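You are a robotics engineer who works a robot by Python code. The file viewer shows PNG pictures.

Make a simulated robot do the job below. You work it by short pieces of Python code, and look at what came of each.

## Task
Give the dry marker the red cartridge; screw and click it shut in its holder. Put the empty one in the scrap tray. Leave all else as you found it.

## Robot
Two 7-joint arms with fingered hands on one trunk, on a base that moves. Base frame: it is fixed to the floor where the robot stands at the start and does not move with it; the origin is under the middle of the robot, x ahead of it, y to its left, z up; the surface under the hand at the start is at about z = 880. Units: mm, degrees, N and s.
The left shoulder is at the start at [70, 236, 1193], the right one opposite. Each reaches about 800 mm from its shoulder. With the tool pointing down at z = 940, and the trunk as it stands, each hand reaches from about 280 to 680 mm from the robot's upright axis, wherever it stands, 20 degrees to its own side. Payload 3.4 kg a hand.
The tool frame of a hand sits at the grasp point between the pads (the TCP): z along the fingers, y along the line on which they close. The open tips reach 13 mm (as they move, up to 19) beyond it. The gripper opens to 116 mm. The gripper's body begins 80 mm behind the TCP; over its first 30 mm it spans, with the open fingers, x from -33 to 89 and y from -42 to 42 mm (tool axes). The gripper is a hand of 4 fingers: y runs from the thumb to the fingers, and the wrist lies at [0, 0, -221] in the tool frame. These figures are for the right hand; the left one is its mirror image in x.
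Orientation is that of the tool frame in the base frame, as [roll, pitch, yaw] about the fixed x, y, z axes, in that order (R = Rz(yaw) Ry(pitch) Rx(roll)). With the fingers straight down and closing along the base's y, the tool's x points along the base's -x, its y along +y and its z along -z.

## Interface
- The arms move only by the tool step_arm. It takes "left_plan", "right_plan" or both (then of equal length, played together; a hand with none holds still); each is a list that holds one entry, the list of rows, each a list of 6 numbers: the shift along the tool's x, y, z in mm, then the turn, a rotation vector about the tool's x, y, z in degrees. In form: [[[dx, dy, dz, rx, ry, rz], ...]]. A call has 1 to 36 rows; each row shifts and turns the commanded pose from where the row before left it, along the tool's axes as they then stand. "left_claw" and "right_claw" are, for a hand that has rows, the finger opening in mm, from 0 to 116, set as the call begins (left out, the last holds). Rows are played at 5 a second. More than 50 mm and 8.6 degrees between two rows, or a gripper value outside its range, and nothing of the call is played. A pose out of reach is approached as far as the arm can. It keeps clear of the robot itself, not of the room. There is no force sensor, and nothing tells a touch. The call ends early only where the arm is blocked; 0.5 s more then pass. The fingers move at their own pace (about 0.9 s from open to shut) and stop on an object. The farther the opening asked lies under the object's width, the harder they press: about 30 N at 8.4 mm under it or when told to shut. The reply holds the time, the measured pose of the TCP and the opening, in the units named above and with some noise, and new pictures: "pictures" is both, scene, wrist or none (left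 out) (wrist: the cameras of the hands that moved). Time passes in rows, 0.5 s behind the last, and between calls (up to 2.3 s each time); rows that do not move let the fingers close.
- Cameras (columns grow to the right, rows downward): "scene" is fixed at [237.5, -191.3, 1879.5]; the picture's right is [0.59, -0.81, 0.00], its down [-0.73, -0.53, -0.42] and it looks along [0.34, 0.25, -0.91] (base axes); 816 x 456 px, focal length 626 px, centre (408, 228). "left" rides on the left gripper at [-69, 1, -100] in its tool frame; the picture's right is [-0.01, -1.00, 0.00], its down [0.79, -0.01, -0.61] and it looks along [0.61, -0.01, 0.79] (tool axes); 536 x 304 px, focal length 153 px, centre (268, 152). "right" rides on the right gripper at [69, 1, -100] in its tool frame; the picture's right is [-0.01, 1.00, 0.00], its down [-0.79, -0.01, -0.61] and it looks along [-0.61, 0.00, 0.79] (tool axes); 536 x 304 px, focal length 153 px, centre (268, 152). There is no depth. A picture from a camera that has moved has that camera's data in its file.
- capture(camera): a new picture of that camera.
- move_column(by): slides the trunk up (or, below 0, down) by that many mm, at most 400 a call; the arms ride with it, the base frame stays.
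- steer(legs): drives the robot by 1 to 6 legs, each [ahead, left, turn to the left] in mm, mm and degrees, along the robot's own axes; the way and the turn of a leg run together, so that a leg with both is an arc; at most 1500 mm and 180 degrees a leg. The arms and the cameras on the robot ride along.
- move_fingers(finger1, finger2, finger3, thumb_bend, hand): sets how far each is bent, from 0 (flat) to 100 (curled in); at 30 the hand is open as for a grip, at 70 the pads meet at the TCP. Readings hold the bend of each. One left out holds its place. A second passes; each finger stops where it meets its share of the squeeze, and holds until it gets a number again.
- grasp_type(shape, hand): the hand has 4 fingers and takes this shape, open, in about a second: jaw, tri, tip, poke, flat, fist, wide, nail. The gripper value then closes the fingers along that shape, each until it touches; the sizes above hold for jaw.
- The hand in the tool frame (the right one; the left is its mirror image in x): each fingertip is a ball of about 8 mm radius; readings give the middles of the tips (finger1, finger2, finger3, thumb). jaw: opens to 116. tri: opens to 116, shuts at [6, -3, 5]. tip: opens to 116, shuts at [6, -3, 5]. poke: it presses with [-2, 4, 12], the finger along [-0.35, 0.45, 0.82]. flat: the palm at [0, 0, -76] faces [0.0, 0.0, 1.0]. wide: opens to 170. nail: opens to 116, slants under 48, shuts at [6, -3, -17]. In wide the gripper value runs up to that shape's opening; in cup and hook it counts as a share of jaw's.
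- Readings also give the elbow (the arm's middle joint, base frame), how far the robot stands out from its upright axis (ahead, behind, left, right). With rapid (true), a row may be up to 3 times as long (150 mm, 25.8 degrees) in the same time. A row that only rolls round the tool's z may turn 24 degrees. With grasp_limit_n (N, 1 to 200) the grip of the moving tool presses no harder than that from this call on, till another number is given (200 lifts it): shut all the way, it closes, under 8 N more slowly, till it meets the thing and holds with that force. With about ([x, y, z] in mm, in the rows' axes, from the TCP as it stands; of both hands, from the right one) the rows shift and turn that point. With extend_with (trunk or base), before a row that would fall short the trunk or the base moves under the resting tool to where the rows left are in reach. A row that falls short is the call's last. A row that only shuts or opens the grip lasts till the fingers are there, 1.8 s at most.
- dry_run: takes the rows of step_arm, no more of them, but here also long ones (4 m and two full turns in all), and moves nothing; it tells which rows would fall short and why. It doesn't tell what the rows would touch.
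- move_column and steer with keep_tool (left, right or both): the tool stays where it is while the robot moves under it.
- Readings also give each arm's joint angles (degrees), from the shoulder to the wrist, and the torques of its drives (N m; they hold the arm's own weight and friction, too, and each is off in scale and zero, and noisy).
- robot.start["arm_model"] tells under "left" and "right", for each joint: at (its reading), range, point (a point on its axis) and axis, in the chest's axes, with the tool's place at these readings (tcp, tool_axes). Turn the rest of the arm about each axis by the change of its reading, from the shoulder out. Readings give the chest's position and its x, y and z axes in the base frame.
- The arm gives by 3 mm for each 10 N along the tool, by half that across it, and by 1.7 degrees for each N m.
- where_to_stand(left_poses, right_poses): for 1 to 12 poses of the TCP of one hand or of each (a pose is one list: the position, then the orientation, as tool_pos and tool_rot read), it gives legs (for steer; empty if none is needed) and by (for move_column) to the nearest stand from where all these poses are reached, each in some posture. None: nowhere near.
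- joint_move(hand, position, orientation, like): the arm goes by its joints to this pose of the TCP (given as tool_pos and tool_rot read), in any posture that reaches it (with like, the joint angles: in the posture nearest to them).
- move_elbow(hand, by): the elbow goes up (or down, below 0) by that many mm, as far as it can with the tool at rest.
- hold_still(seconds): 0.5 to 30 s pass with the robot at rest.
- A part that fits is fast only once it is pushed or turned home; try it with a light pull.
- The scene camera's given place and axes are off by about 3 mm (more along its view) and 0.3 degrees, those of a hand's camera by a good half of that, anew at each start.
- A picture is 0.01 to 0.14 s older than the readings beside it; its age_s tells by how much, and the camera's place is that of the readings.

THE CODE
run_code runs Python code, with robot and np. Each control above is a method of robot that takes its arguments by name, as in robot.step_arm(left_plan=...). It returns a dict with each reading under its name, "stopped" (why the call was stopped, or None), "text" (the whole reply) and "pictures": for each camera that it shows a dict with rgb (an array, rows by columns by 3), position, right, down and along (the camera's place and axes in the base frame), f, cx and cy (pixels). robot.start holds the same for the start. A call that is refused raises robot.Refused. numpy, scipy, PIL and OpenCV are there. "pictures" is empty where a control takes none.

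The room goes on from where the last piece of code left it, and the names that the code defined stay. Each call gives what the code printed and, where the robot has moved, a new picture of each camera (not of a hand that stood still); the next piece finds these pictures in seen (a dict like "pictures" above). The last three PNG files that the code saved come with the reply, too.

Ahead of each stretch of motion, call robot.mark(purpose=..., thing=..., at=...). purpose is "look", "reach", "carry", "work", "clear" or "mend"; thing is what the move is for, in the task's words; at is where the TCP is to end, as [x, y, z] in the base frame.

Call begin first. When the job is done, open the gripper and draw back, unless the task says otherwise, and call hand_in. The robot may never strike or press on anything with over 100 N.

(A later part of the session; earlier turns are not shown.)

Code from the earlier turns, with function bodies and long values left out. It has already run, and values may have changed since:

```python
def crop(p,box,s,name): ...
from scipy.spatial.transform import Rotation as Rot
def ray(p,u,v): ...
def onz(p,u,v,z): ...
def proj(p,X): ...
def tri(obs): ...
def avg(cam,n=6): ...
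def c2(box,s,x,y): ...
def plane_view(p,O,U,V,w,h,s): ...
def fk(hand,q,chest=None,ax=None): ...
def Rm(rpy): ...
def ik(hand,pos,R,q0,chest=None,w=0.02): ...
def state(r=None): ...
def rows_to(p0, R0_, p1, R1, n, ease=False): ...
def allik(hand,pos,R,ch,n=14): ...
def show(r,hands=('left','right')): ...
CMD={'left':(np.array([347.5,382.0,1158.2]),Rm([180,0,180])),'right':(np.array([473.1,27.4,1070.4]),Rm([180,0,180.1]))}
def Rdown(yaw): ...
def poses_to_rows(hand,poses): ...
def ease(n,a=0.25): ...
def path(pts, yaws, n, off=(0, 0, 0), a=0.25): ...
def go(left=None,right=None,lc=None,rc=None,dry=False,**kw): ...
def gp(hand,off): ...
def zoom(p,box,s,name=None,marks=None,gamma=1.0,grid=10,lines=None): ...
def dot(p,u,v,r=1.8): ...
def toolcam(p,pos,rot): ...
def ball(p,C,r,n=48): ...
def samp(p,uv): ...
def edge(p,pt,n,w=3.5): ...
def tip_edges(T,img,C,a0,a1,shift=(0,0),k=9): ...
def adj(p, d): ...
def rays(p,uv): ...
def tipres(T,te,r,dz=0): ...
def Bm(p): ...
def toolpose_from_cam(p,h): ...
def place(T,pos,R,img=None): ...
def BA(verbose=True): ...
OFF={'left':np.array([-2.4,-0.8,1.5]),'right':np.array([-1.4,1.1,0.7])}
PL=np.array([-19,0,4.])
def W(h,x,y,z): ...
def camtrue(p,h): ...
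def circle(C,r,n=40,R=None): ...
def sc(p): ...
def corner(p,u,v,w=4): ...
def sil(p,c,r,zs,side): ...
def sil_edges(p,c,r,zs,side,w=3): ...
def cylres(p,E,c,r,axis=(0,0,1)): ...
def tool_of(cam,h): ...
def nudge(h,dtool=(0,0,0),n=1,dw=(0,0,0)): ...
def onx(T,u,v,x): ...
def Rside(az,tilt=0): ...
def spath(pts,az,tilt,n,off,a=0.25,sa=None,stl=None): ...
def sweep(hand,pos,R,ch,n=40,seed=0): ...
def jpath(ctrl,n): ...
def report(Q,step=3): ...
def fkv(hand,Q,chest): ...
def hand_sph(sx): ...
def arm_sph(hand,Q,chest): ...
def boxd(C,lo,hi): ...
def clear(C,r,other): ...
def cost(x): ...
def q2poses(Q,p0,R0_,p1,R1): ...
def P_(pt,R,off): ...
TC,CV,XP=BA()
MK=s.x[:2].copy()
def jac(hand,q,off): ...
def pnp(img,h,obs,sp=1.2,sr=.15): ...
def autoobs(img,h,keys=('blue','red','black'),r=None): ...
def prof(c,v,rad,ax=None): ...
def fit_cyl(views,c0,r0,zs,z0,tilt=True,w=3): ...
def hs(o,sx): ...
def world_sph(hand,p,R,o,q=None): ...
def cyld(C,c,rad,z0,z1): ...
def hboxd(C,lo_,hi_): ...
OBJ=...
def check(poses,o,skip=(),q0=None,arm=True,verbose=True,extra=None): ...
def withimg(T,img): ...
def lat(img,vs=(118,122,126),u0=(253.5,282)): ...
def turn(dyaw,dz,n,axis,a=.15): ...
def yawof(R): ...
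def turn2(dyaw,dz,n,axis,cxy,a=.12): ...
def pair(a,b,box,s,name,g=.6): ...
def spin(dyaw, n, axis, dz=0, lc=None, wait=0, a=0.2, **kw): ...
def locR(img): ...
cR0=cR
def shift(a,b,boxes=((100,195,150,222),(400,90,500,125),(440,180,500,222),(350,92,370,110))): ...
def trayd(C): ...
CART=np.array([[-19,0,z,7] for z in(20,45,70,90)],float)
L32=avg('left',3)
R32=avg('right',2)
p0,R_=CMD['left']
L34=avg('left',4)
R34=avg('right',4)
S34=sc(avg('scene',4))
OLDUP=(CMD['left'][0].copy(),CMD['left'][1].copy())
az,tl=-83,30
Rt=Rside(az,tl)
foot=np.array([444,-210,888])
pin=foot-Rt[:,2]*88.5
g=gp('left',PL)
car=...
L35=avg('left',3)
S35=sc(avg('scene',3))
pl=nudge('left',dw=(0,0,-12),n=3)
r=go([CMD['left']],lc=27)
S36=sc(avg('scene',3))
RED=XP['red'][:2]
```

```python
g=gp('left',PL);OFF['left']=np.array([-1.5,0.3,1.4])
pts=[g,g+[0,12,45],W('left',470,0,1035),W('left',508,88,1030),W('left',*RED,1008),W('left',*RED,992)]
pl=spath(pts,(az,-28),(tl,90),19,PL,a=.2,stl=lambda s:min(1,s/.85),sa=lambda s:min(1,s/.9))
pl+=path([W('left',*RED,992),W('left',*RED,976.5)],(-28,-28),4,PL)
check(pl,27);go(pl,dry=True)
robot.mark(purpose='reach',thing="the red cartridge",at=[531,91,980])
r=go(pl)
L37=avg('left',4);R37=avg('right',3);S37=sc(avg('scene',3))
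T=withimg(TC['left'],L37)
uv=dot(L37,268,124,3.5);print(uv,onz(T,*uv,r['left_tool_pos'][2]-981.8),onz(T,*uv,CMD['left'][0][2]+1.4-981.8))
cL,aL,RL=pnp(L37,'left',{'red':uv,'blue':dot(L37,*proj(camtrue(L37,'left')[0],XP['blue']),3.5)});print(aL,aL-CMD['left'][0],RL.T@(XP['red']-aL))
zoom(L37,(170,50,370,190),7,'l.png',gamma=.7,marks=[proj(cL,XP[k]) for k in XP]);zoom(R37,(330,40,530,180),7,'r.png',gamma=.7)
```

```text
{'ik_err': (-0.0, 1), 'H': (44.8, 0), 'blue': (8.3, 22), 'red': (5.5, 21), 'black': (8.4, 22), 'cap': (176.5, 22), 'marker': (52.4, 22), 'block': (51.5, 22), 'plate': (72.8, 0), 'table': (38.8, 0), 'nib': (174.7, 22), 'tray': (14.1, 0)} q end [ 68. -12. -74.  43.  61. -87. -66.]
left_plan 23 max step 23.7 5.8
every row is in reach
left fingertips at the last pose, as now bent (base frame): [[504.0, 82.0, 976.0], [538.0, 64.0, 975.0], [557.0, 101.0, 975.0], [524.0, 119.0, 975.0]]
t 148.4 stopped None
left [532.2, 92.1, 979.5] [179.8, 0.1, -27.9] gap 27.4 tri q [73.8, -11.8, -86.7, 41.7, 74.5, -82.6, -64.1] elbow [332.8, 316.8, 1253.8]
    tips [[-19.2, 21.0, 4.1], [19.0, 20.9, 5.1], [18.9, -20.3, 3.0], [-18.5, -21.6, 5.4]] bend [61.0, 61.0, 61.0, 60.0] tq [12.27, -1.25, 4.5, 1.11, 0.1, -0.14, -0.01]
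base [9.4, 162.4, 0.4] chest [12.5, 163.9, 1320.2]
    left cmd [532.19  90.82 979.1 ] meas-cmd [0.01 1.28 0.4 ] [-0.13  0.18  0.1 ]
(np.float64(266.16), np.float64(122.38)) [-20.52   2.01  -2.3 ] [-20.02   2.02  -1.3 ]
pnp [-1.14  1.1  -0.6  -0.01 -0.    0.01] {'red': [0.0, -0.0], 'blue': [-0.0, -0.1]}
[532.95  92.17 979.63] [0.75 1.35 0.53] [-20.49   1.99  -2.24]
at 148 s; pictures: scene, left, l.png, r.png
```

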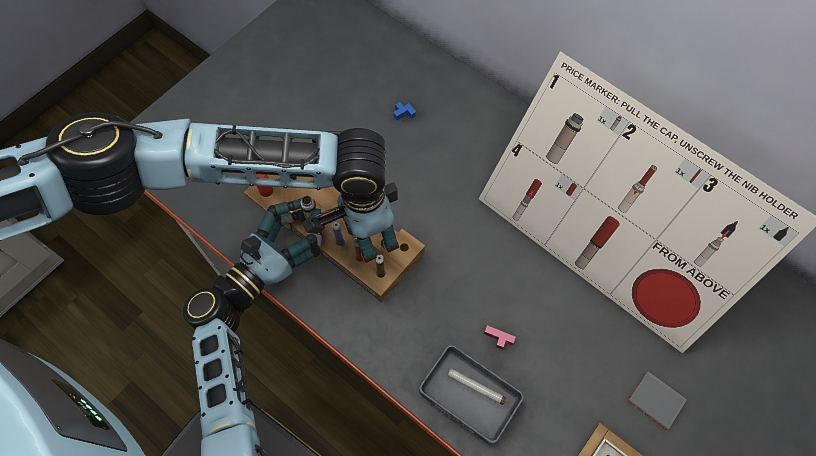

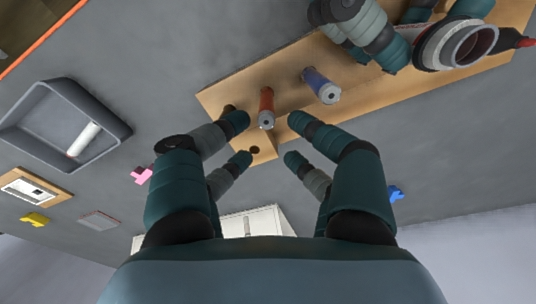

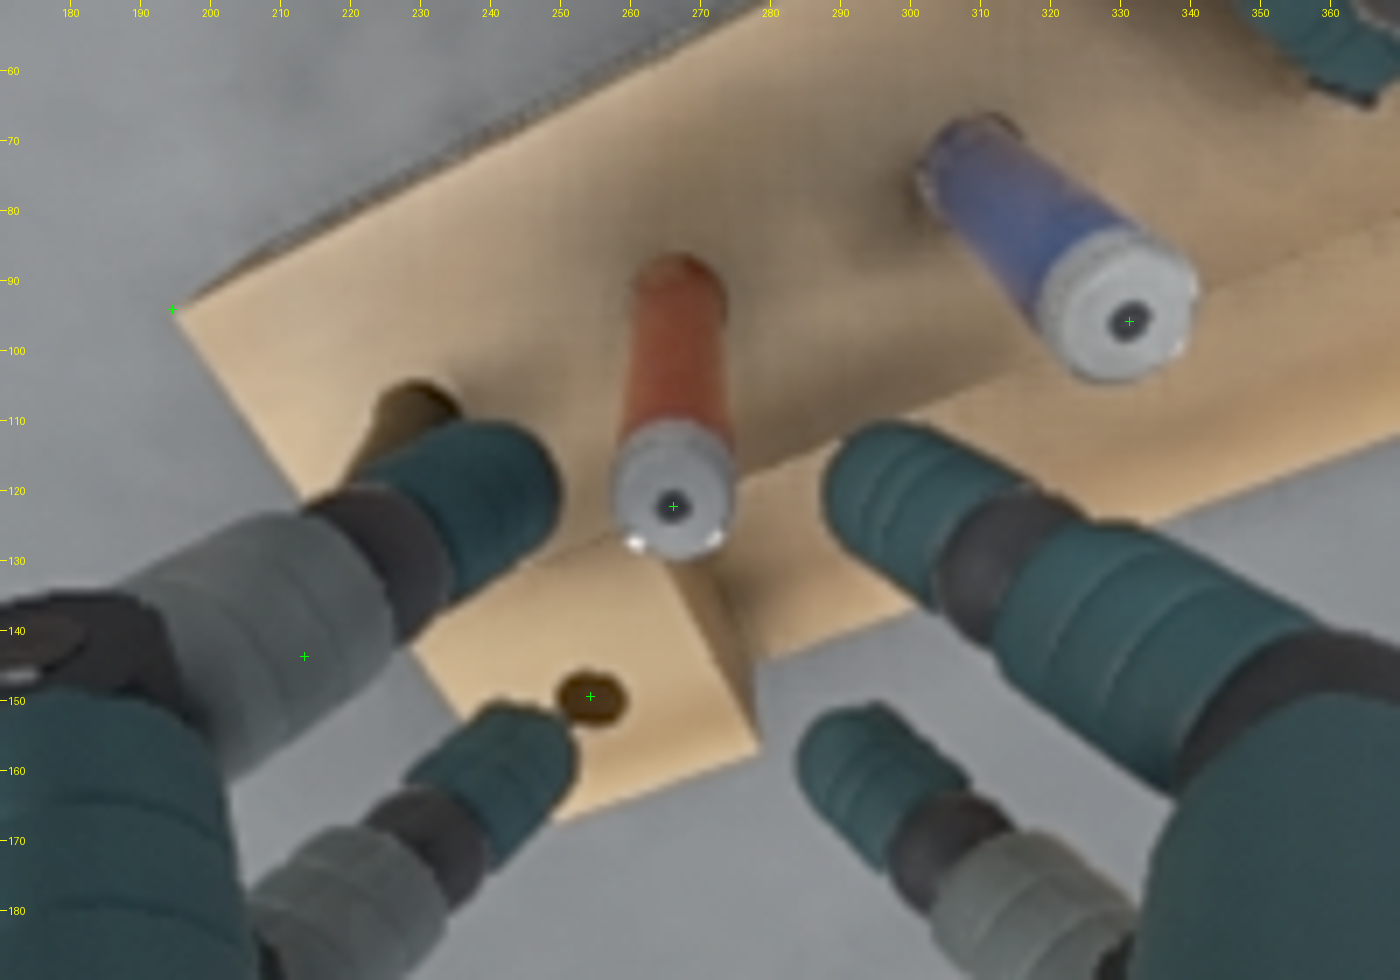

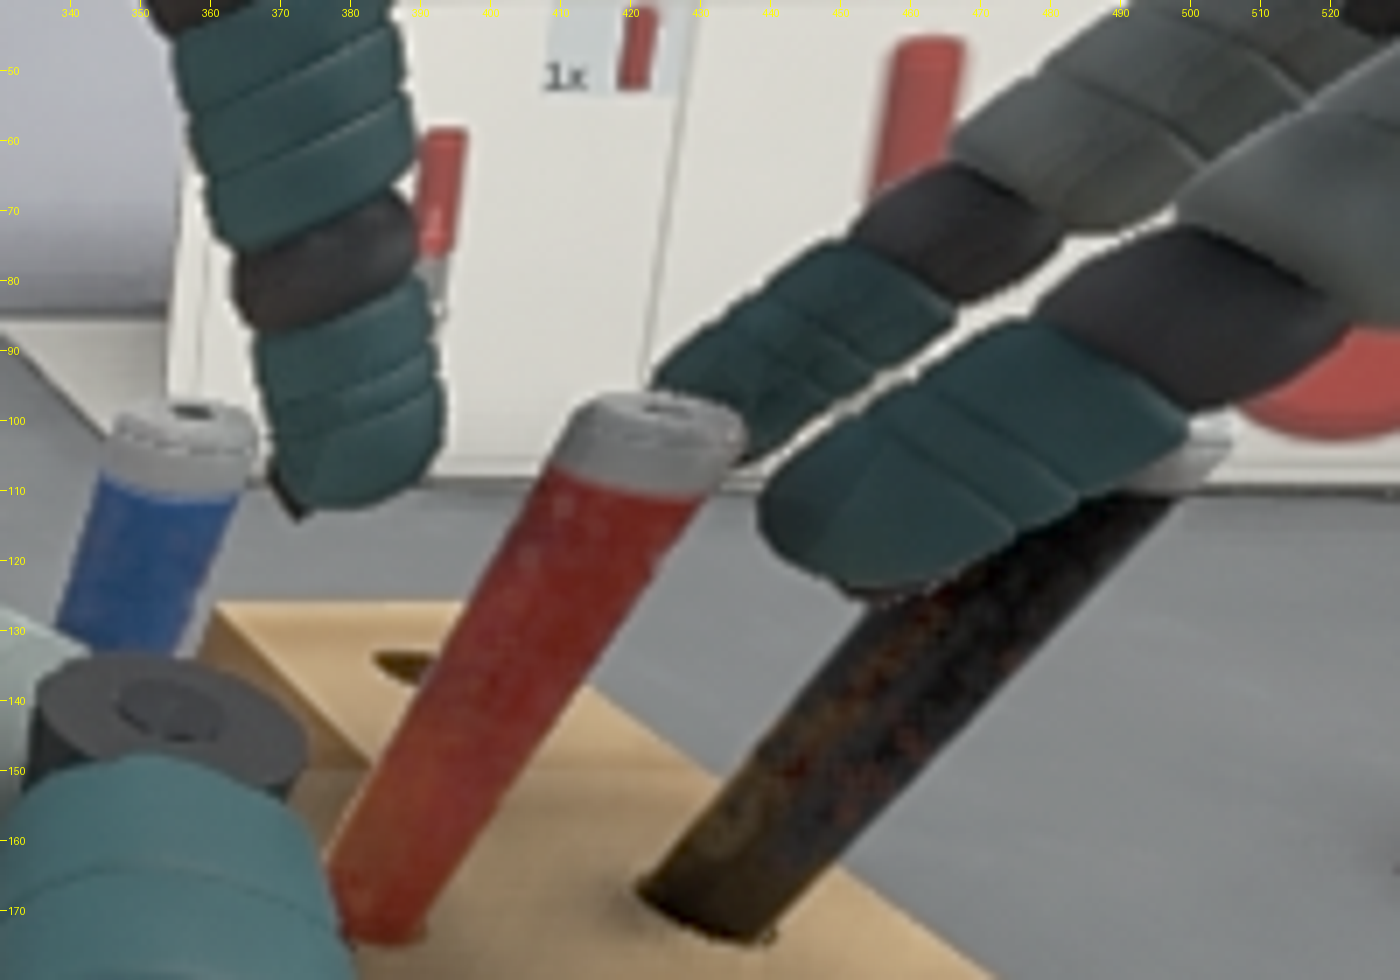

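```python
pl=nudge('left',(-1.4,2.0,-0.3));pl+=[pl[-1]]
r=go(pl)
L38=avg('left',2);T=withimg(TC['left'],L38);uv=dot(L38,268.7,124,3.5);print(uv,onz(T,*uv,-1.9))
r=go([CMD['left']],lc=0)
L39=avg('left',3);print(dot(L39,268.7,124,3.5))
pair(L38,L39,(235,70,305,150),10,'l.png',.7)
```

```text
t 148.9 stopped None
left [530.2, 90.8, 980.7] [179.8, 0.1, -28.0] gap 27.4 tri q [73.8, -11.3, -86.7, 43.0, 74.4, -82.8, -63.4] elbow [333.5, 321.1, 1252.0]
    tips [[-19.2, 21.0, 4.1], [19.0, 20.9, 5.1], [18.9, -20.3, 3.0], [-18.5, -21.6, 5.4]] bend [61.0, 61.0, 61.0, 60.0] tq [13.21, -1.24, 5.09, 1.18, 0.18, -0.16, -0.02]
base [9.4, 162.4, 0.4] chest [12.4, 163.9, 1320.2]
    left cmd [530.02  89.71 979.4 ] meas-cmd [0.18 1.09 1.3 ] [-0.13  0.18  0.  ]
(np.float64(268.34), np.float64(123.77)) [-19.26   0.47  -1.9 ]
t 150.4 stopped None
left [530.1, 90.6, 980.9] [179.8, 0.1, -27.9] gap 4.3 tri q [73.9, -11.3, -86.7, 43.0, 74.4, -82.8, -63.4] elbow [333.5, 321.1, 1252.0]
    tips [[-19.2, 13.6, 6.3], [18.6, 6.5, 5.2], [19.9, -6.0, 5.3], [-19.8, -11.1, 5.2]] bend [66.0, 71.0, 71.0, 67.0] tq [12.64, -1.57, 4.58, 1.11, 0.16, -0.14, -0.06]
base [9.4, 162.4, 0.4] chest [12.4, 163.9, 1320.2]
    left cmd [530.02  89.71 979.4 ] meas-cmd [0.08 0.89 1.5 ] [-0.13  0.18  0.1 ]
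(np.float64(266.63), np.float64(123.61))
at 150 s; pictures: scene, left, l.png
```

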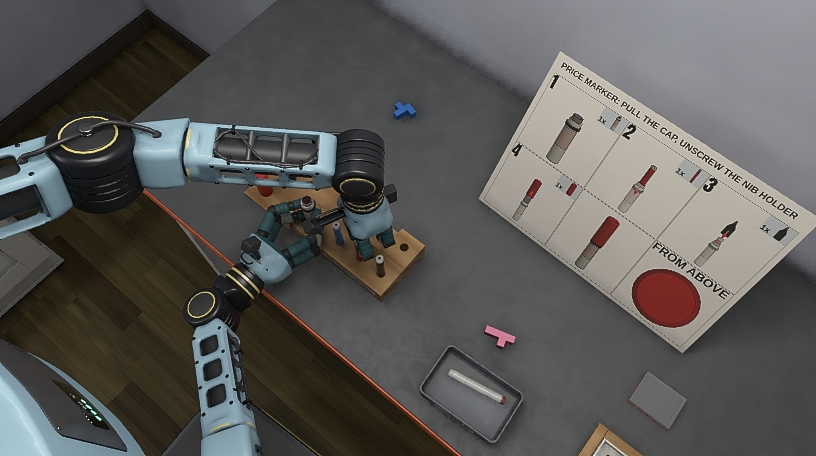

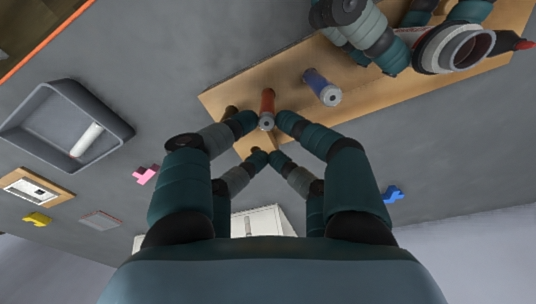

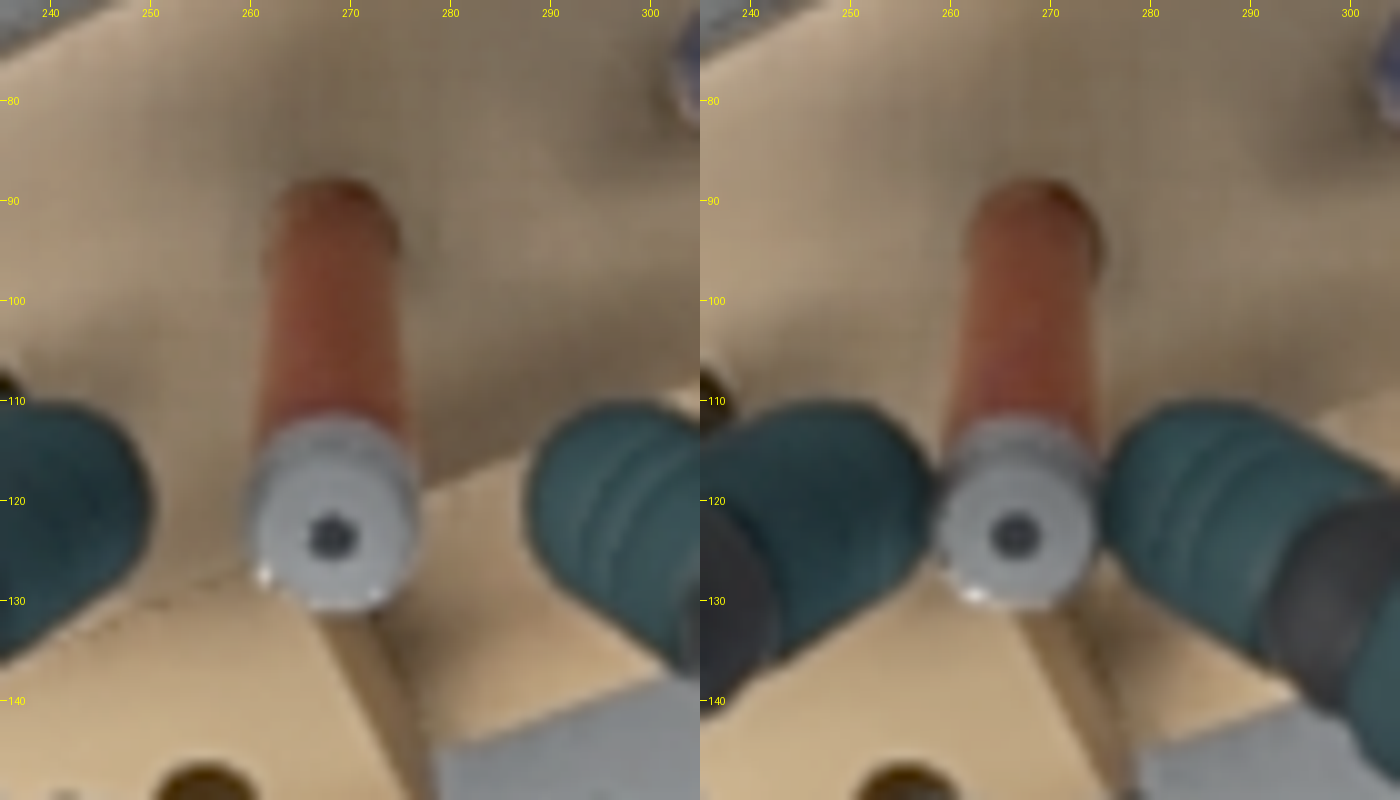

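```python
g=gp('left',PL);gU=OLDUP[0]+OLDUP[1]@PL
pl=[CMD['left']]*2+path([g,g+[0,0,45]],(-28,-28),5,PL)[:-1]
g1=pl[-1][0]+pl[-1][1]@PL
pl+=path([g1,g+[0,3,85],[g[0]+2,125,1098],[gU[0],190,1101],gU-[0,0,5]],(-28,-90),14,PL,a=.25)
check(pl,8,extra=CART,skip=('red','block'));go(pl,dry=True)
robot.mark(purpose='carry',thing="the red cartridge, into the marker's barrel",at=[518,187,1008])
r=go(pl)
L40=avg('left',4);R40=avg('right',4);S40=sc(avg('scene',4))
pair(R34,R40,(235,0,305,120),10,'r.png',.7);pair(L34,L40,(240,60,300,140),12,'l.png',.7);pair(S34,S40,(285,175,330,220),16,'s.png',.7)
```

```text
{'ik_err': (-0.0, 15), 'H': (25.9, 19), 'blue': (13.1, 0), 'black': (10.5, 0), 'cap': (115.2, 19), 'marker': (4.3, 19), 'plate': (-0.7, 0), 'table': (4.8, 0), 'nib': (122.1, 19), 'tray': (172.1, 0)} q end [  84.   15.  -82.   78.   82.  -95. -118.]
left_plan 20 max step 17.5 5.4
every row is in reach
left fingertips at the last pose, as now bent (base frame): [[504.0, 206.0, 1092.0], [512.0, 168.0, 1091.0], [524.0, 168.0, 1091.0], [529.0, 206.0, 1092.0]]
t 155.6 stopped None
left [518.2, 185.9, 1098.7] [179.7, 0.2, -89.8] gap 4.2 tri q [83.8, 13.9, -81.9, 77.0, 82.7, -95.2, -117.6] elbow [351.3, 438.2, 1296.2]
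    tips [[-19.1, 13.1, 3.8], [19.3, 6.0, 4.3], [18.7, -4.9, 4.0], [-19.4, -8.9, 2.6]] bend [67.0, 72.0, 72.0, 68.0] tq [13.44, -0.3, 6.86, 0.11, 0.15, -0.16, -0.03]
base [9.4, 162.4, 0.4] chest [12.4, 164.5, 1323.9]
    left cmd [ 519.5  186.3 1094.9] meas-cmd [-1.3 -0.4  3.8] [0.2 0.3 0.2]
at 156 s; pictures: scene, right, left, r.png, l.png, s.png
```

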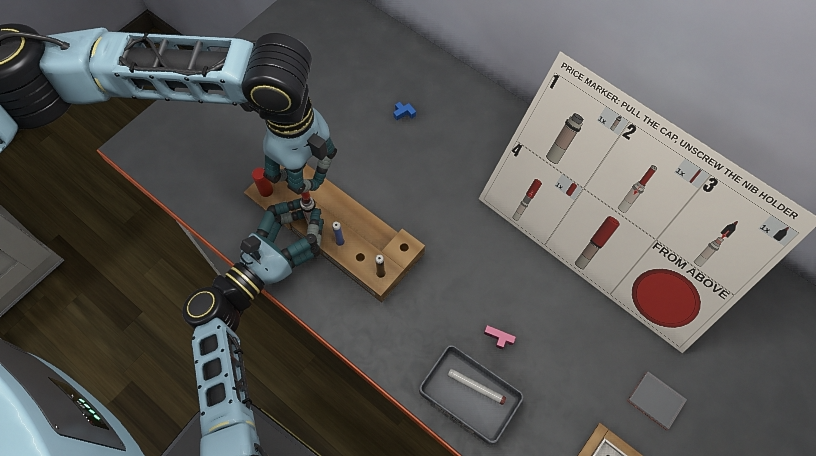

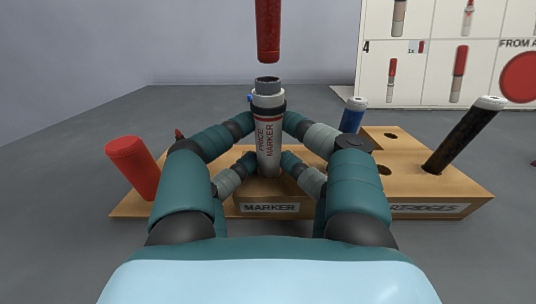

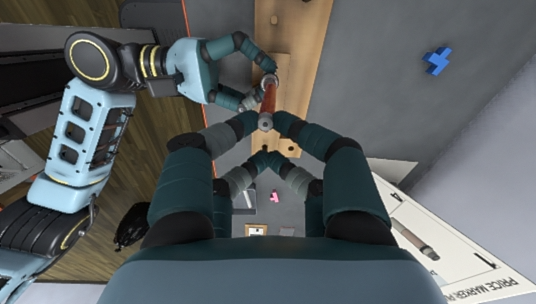

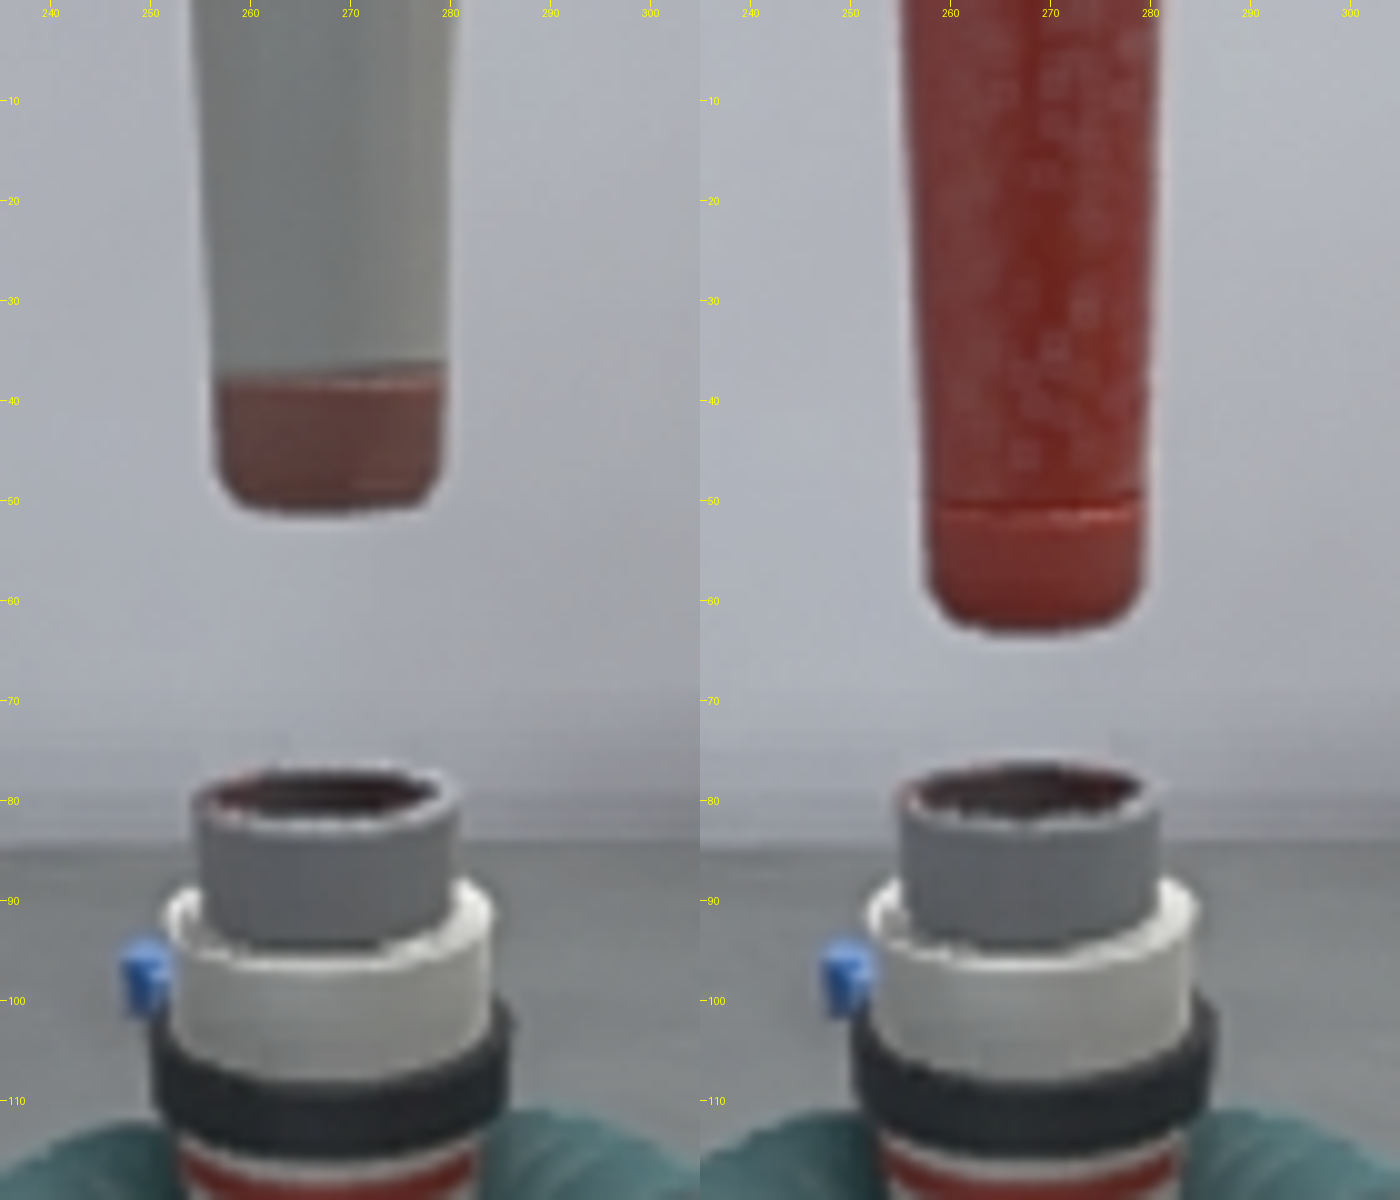

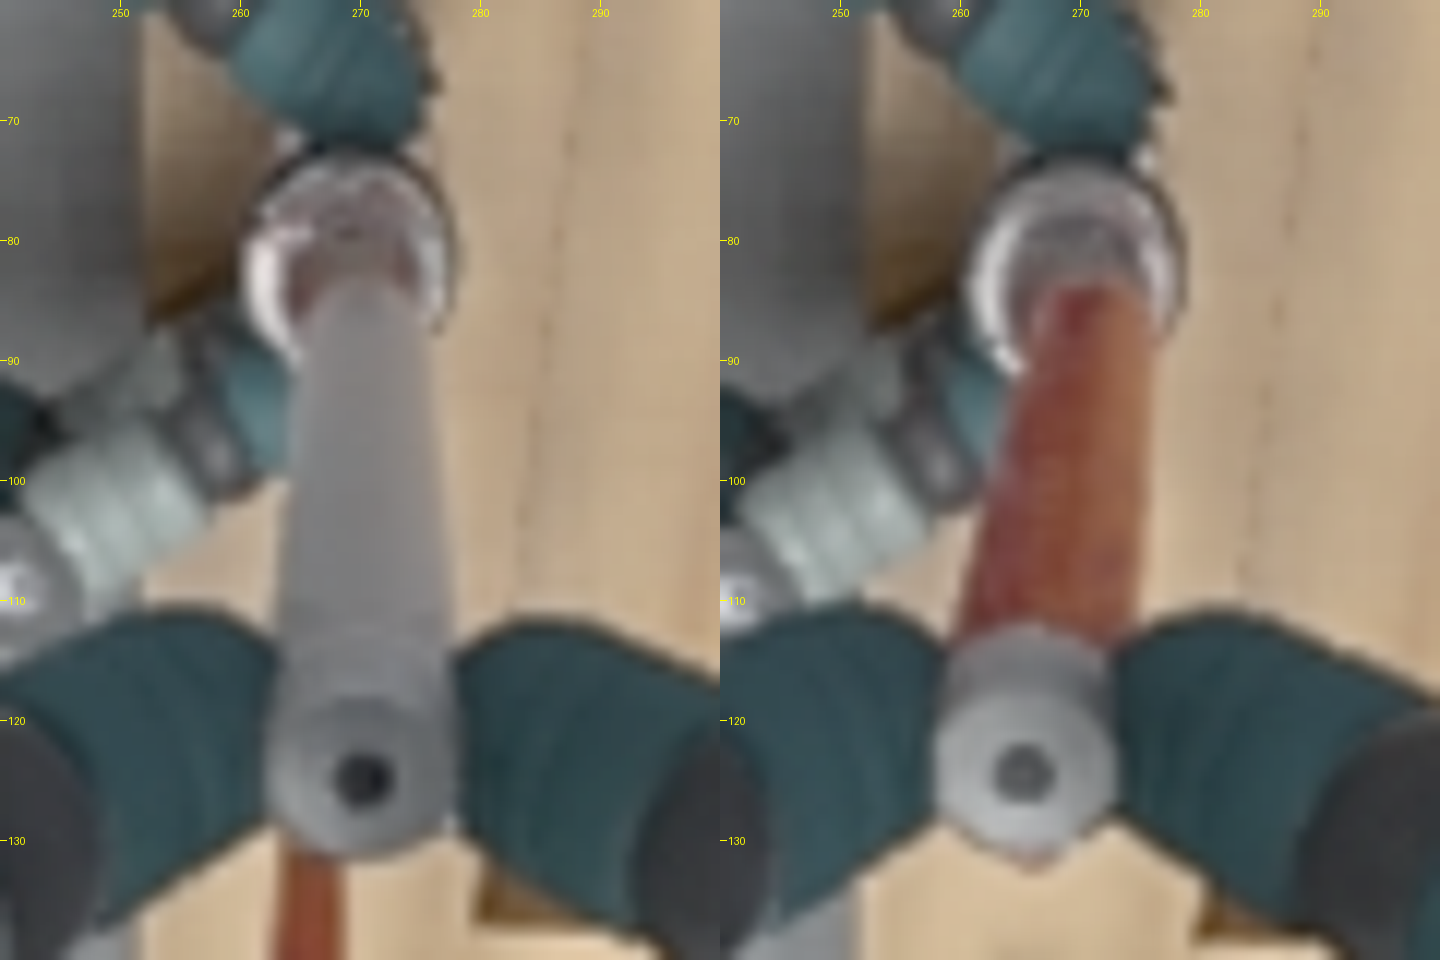

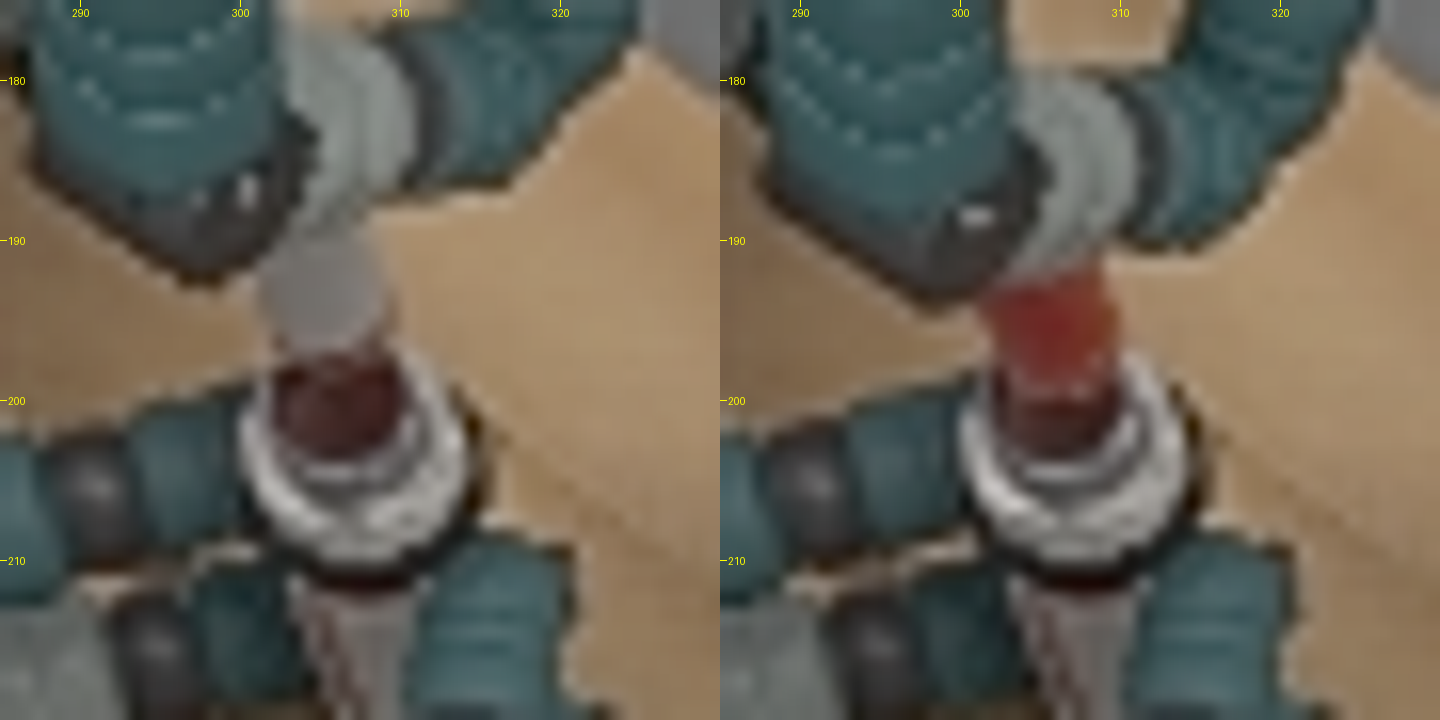

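```python
def mids(img,vs,ul,ur,w=2.5):
    out=[]
    for v in vs:
        a_,ga=edge(img,(ul(v) if callable(ul) else ul,v),(1,0),w);b_,gb=edge(img,(ur(v) if callable(ur) else ur,v),(1,0),w);out.append([(a_[0]+b_[0])/2,v,b_[0]-a_[0]])
    return np.array(out)
T=withimg(TC['left'],L40)
m=mids(L40,[88,91,94,97,103,106,109],lambda v:np.interp(v,[85,110],[266.2,260.2]),lambda v:np.interp(v,[85,110],[276,275]),1.8)
pts_=np.array([onx(T,a,b,-19.3) for a,b,_ in m]);print(np.c_[m,pts_])
top=onx(T,*dot(L40,265.4,124.5,3.3),-19.3);print('top',top)
A=np.vstack([pts_,top]);k=np.polyfit(A[:,2],A[:,1],1);print('y(z)',k,'foot y',np.polyval(k,92.5),'tilt',np.degrees(k[0]))
zt=1096.8
mb=mids(L40,[80,82,84],260.6,278.6,1.5);print(mb,[onz(T,a,b,zt-982) for a,b,_ in mb])
mb=mids(L40,[80,82,84],264.2,275.6,1.5);print(mb,[onz(T,a,b,zt-992) for a,b,_ in mb])
cR=withimg(cR0,R40)
m=mids(R40,[5,15,25,35,45,55],lambda v:np.interp(v,[0,55],[255,257.5]),lambda v:np.interp(v,[0,55],[281,279.5]));print(np.c_[m,[onx(cR,a,b,518.7) for a,b,_ in m]])
m=np.vstack([mids(R40,[84,87],255,281),mids(R40,[95,98],252.5,284.3),mids(R40,[105],250.3,286.5),mids(R40,[168,172],258,279.5)]);print(np.c_[m,[onx(cR,a,b,518.7) for a,b,_ in m]])
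print('foot z',onx(cR,268.3,62.5,519-4.5))
```

```text
[[270.73  88.    12.73 -19.3   -2.52  90.1 ]
 [269.91  91.    12.32 -19.3   -1.42  77.81]
 [270.19  94.    11.41 -19.3   -1.61  66.82]
 [269.64  97.    12.27 -19.3   -0.95  56.87]
 [268.75 103.    13.86 -19.3    0.02  39.62]
 [268.18 106.    14.26 -19.3    0.55  32.09]
 [267.56 109.    14.84 -19.3    1.08  25.18]]
top [-19.3    2.47  -2.92]
y(z) [-0.05  2.26] foot y -2.647803524822551 tilt -3.0372046372090598
[[270.18  80.    17.53]
 [269.51  82.    16.47]
 [270.    84.    18.19]] [array([-22.74,  -2.08, 114.8 ]), array([-20.31,  -1.25, 114.8 ]), array([-17.85,  -1.94, 114.8 ])]
[[269.84  80.    10.38]
 [269.6   82.    11.5 ]
 [269.77  84.    12.28]] [array([-24.89,  -1.5 , 104.8 ]), array([-22.58,  -1.24, 104.8 ]), array([-20.23,  -1.5 , 104.8 ])]
[[ 268.04    5.     25.93  518.7   205.71 1027.5 ]
 [ 268.13   15.     25.23  518.7   205.69 1023.88]
 [ 268.28   25.     24.39  518.7   205.64 1020.03]
 [ 268.24   35.     23.61  518.7   205.69 1015.94]
 [ 268.41   45.     22.63  518.7   205.63 1011.58]
 [ 268.45   55.     22.32  518.7   205.64 1006.92]]
[[267.93  84.    25.95 518.7  206.06 991.43]
 [267.95  87.    25.71 518.7  206.06 989.63]
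 [268.15  95.    32.3  518.7  205.97 984.62]
 [267.37  98.    33.55 518.7  206.5  982.68]
 [268.33 105.    36.55 518.7  205.9  977.9 ]
 [269.35 168.    23.61 518.7  205.34 918.35]
 [269.63 172.    23.66 518.7  205.09 913.12]]
foot z [ 514.5   205.97 1003.78]
at 156 s; pictures: none, as the robot has not moved
```

```python
FT=np.array([-19.3,-2.65,92.5]);BD=np.array([0.016,-0.010,-1.])
p0,R0_=CMD['left'];f0=p0+R0_@FT
R1_=Rot.from_rotvec(np.radians([-0.45,1.9,0])).as_matrix()@R0_
f1=f0+[-1.25,0.5,0]
pl=[]
for s,d in((.5,1.5),(1,3.5),(1,6),(1,8.5),(1,11),(1,14),(1,18),(1,22)):
    R=Rot.from_rotvec(np.radians([-0.45,1.9,0])*s).as_matrix()@R0_;pl.append((f0+(f1-f0)*s+BD*d-R@FT,R))
r=go(pl);show(r,['right'])
L41=avg('left',3);R41=avg('right',3)
pair(R40,R41,(235,0,305,120),10,'r.png',.7);pair(L40,L41,(240,60,300,140),12,'l.png',.7)
```

```text
t 157.6 stopped None
left [519.8, 187.3, 1074.8] [178.0, -0.4, -89.9] gap 4.2 tri q [81.4, 13.4, -82.5, 74.6, 82.3, -93.5, -119.5] elbow [345.5, 437.3, 1287.2]
    tips [[-19.1, 13.1, 3.8], [19.3, 6.0, 4.3], [18.7, -4.9, 4.0], [-19.4, -8.9, 2.6]] bend [67.0, 72.0, 72.0, 68.0] tq [12.48, 0.36, 6.78, 0.64, 0.1, -0.06, -0.08]
base [9.4, 162.4, 0.4] chest [12.4, 164.6, 1323.9]
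    left cmd [ 521.67  187.31 1073.09] meas-cmd [-1.87 -0.01  1.71] [0.05 0.1  0.09]
t 157.6 stopped None
right [515.8, 204.7, 948.0] [124.1, -89.8, 52.6] gap 18.6 wide q [7.0, -6.9, -55.0, 64.5, 82.2, 59.6, 18.3] elbow [128.3, -14.5, 1060.4]
    tips [[19.4, 14.1, 4.4], [-19.0, 13.8, 4.0], [-19.7, -14.3, 2.6], [19.2, -14.5, 2.6]] bend [66.0, 66.0, 66.0, 64.0] tq [4.76, -6.63, -0.52, 4.44, -0.52, 0.28, 0.06]
base [9.4, 162.4, 0.4] chest [12.4, 164.6, 1323.9]
at 158 s; pictures: scene, left, r.png, l.png
```

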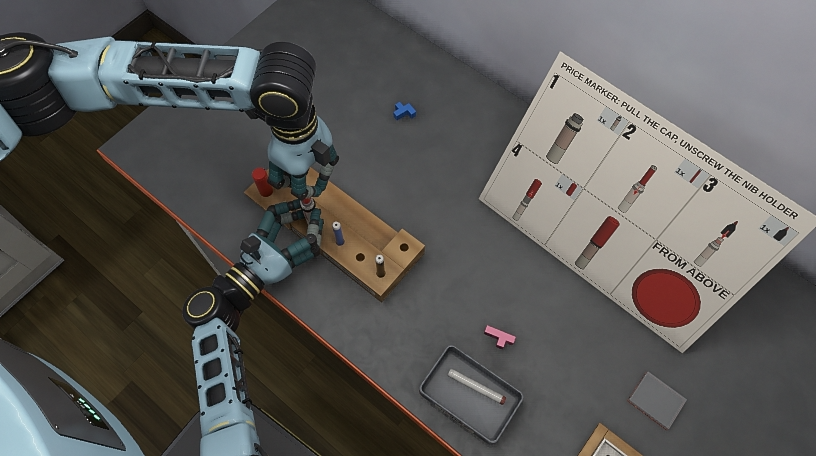

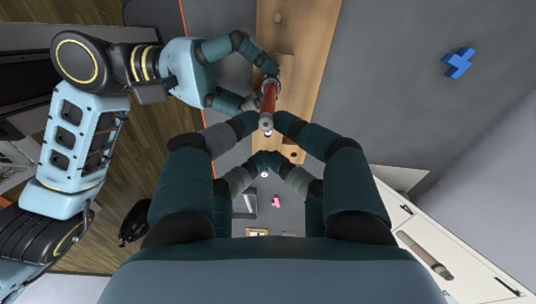

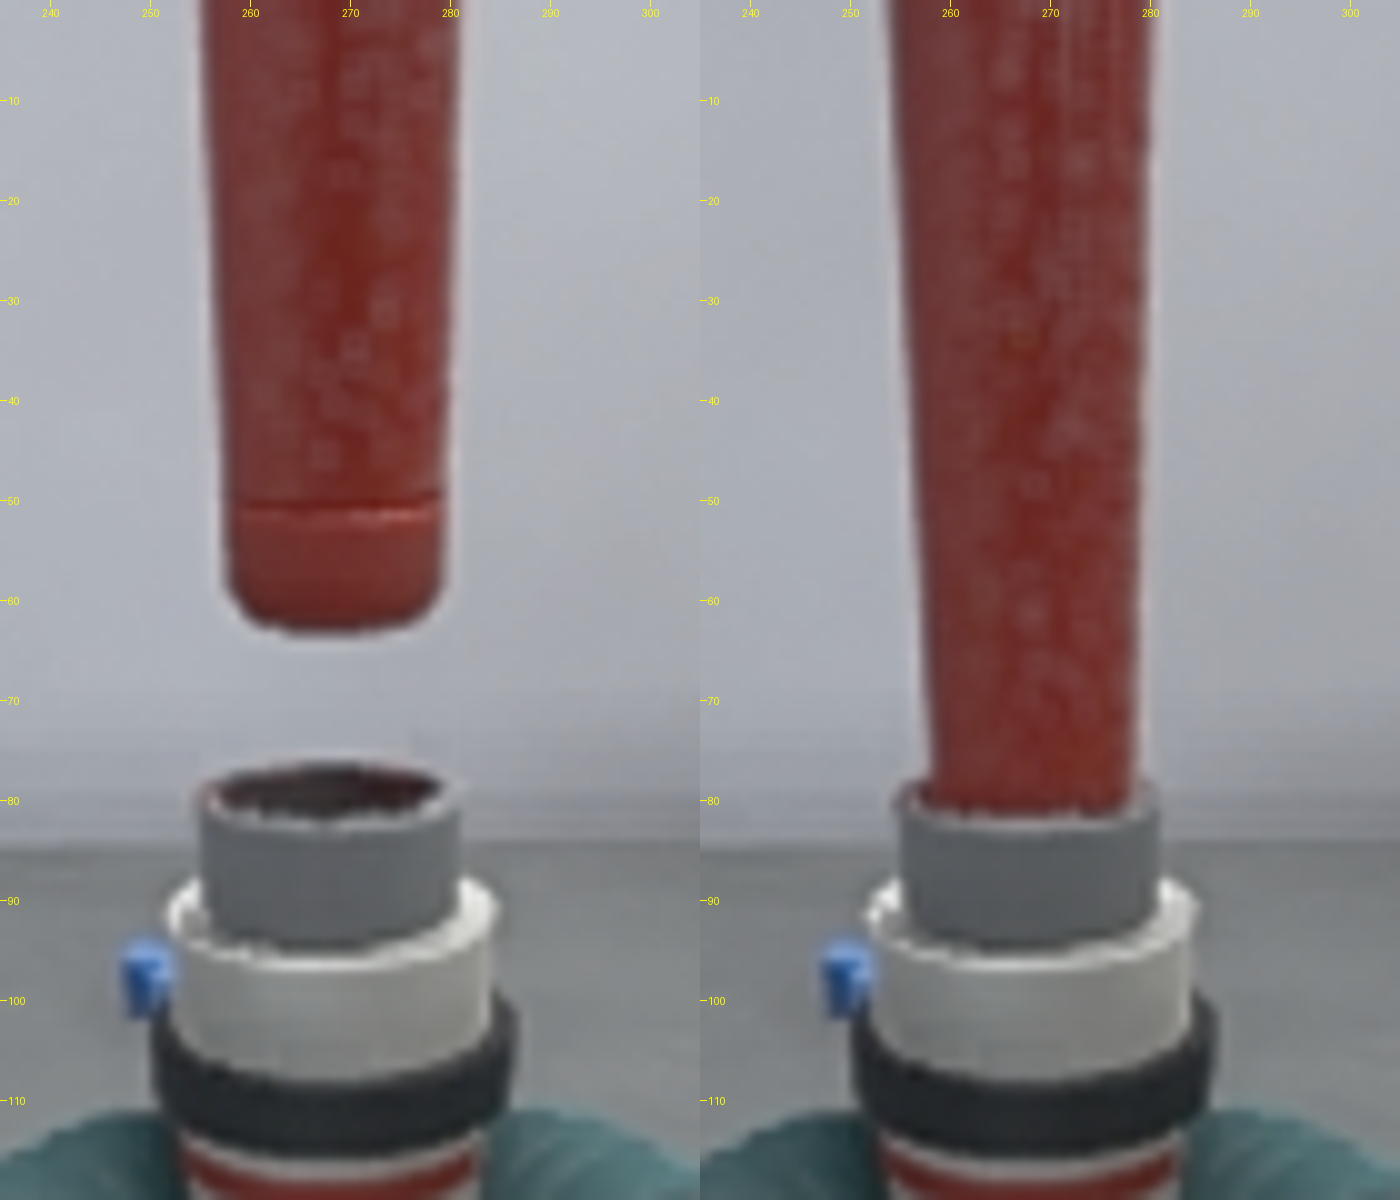

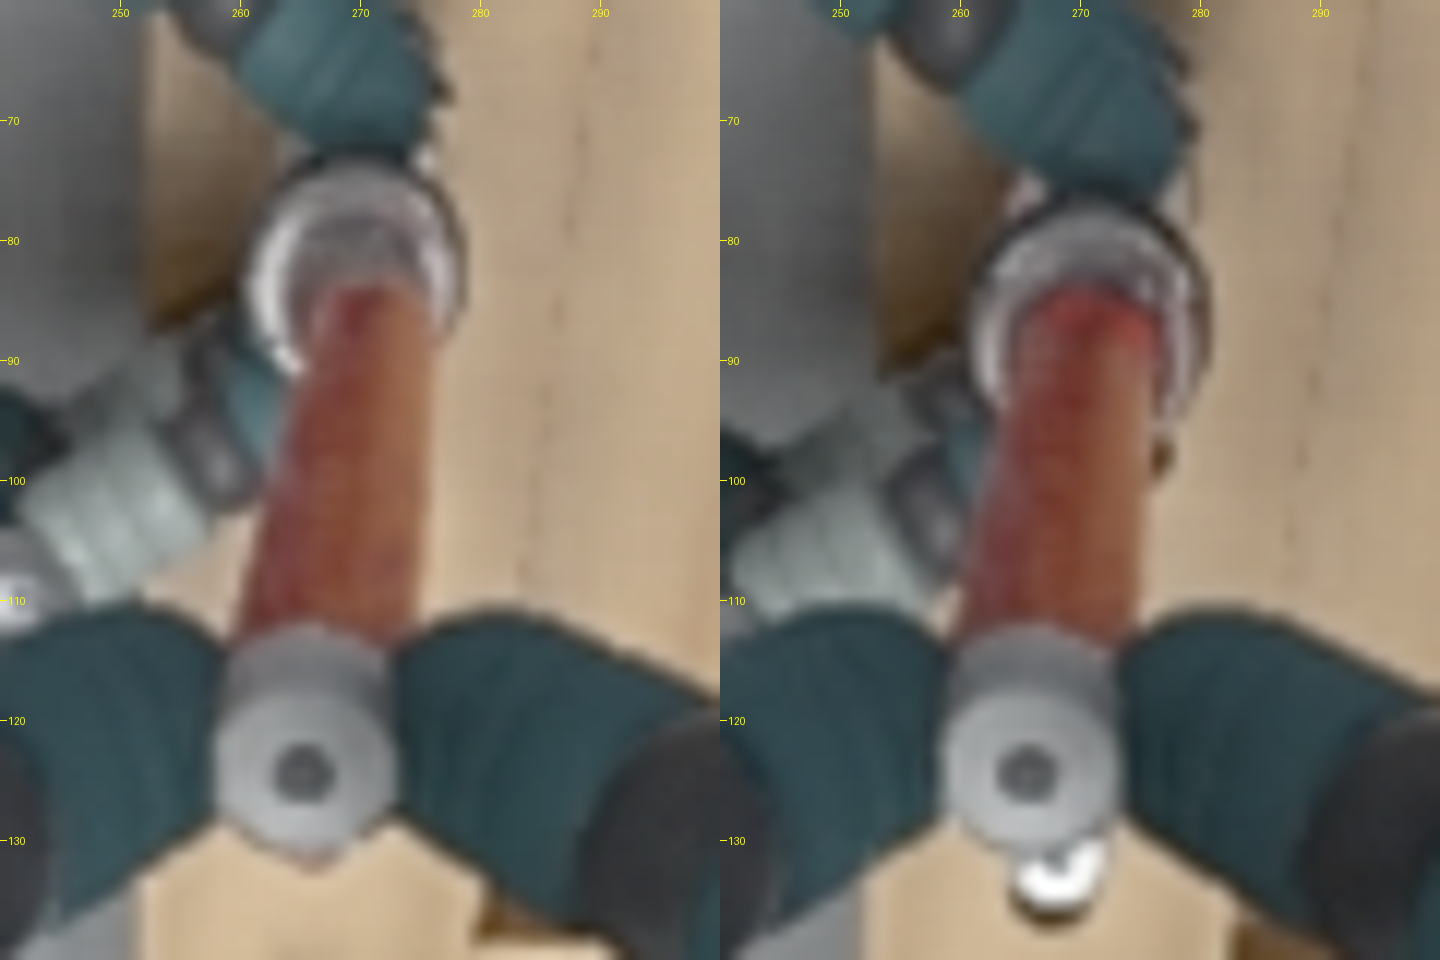

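```python
p0,R_=CMD['left'];pl=[(p0+BD*d+np.array([0.3,0,0])*d/68,R_) for d in(5,13,22,31,40,48,55,60,64,66.5,68.3)]
r=go(pl);show(r,['right'])
L42=avg('left',3);R42=avg('right',3)
pair(R32,R42,(235,0,305,120),10,'r.png',.7);pair(L32,L42,(240,70,300,140),12,'l.png',.7)
```

```text
t 160.1 stopped None
left [521.6, 189.0, 1007.5] [178.0, -0.3, -89.8] gap 4.3 tri q [75.1, 12.2, -85.5, 70.7, 77.6, -87.1, -121.7] elbow [345.6, 432.8, 1257.5]
    tips [[-19.1, 13.1, 3.8], [19.3, 6.0, 4.3], [18.7, -4.9, 4.0], [-19.4, -8.9, 2.6]] bend [67.0, 72.0, 72.0, 68.0] tq [11.63, 0.4, 5.17, -0.26, -0.26, -0.24, -0.11]
base [9.4, 162.4, 0.4] chest [12.4, 164.6, 1323.9]
    left cmd [ 523.07  186.62 1004.79] meas-cmd [-1.47  2.38  2.71] [0.15 0.1  0.19]
t 160.1 stopped None
right [516.9, 205.0, 946.0] [118.6, -89.6, 58.1] gap 18.6 wide q [7.0, -7.0, -55.0, 64.3, 82.2, 59.5, 18.3] elbow [128.8, -13.6, 1059.9]
    tips [[19.4, 14.1, 4.4], [-19.0, 13.8, 4.0], [-19.7, -14.3, 2.6], [19.2, -14.5, 2.6]] bend [66.0, 66.0, 66.0, 64.0] tq [5.2, -6.59, -0.68, 4.84, -0.84, 1.03, 0.16]
base [9.4, 162.4, 0.4] chest [12.4, 164.6, 1323.9]
at 160 s; pictures: scene, right, left, r.png, l.png
```

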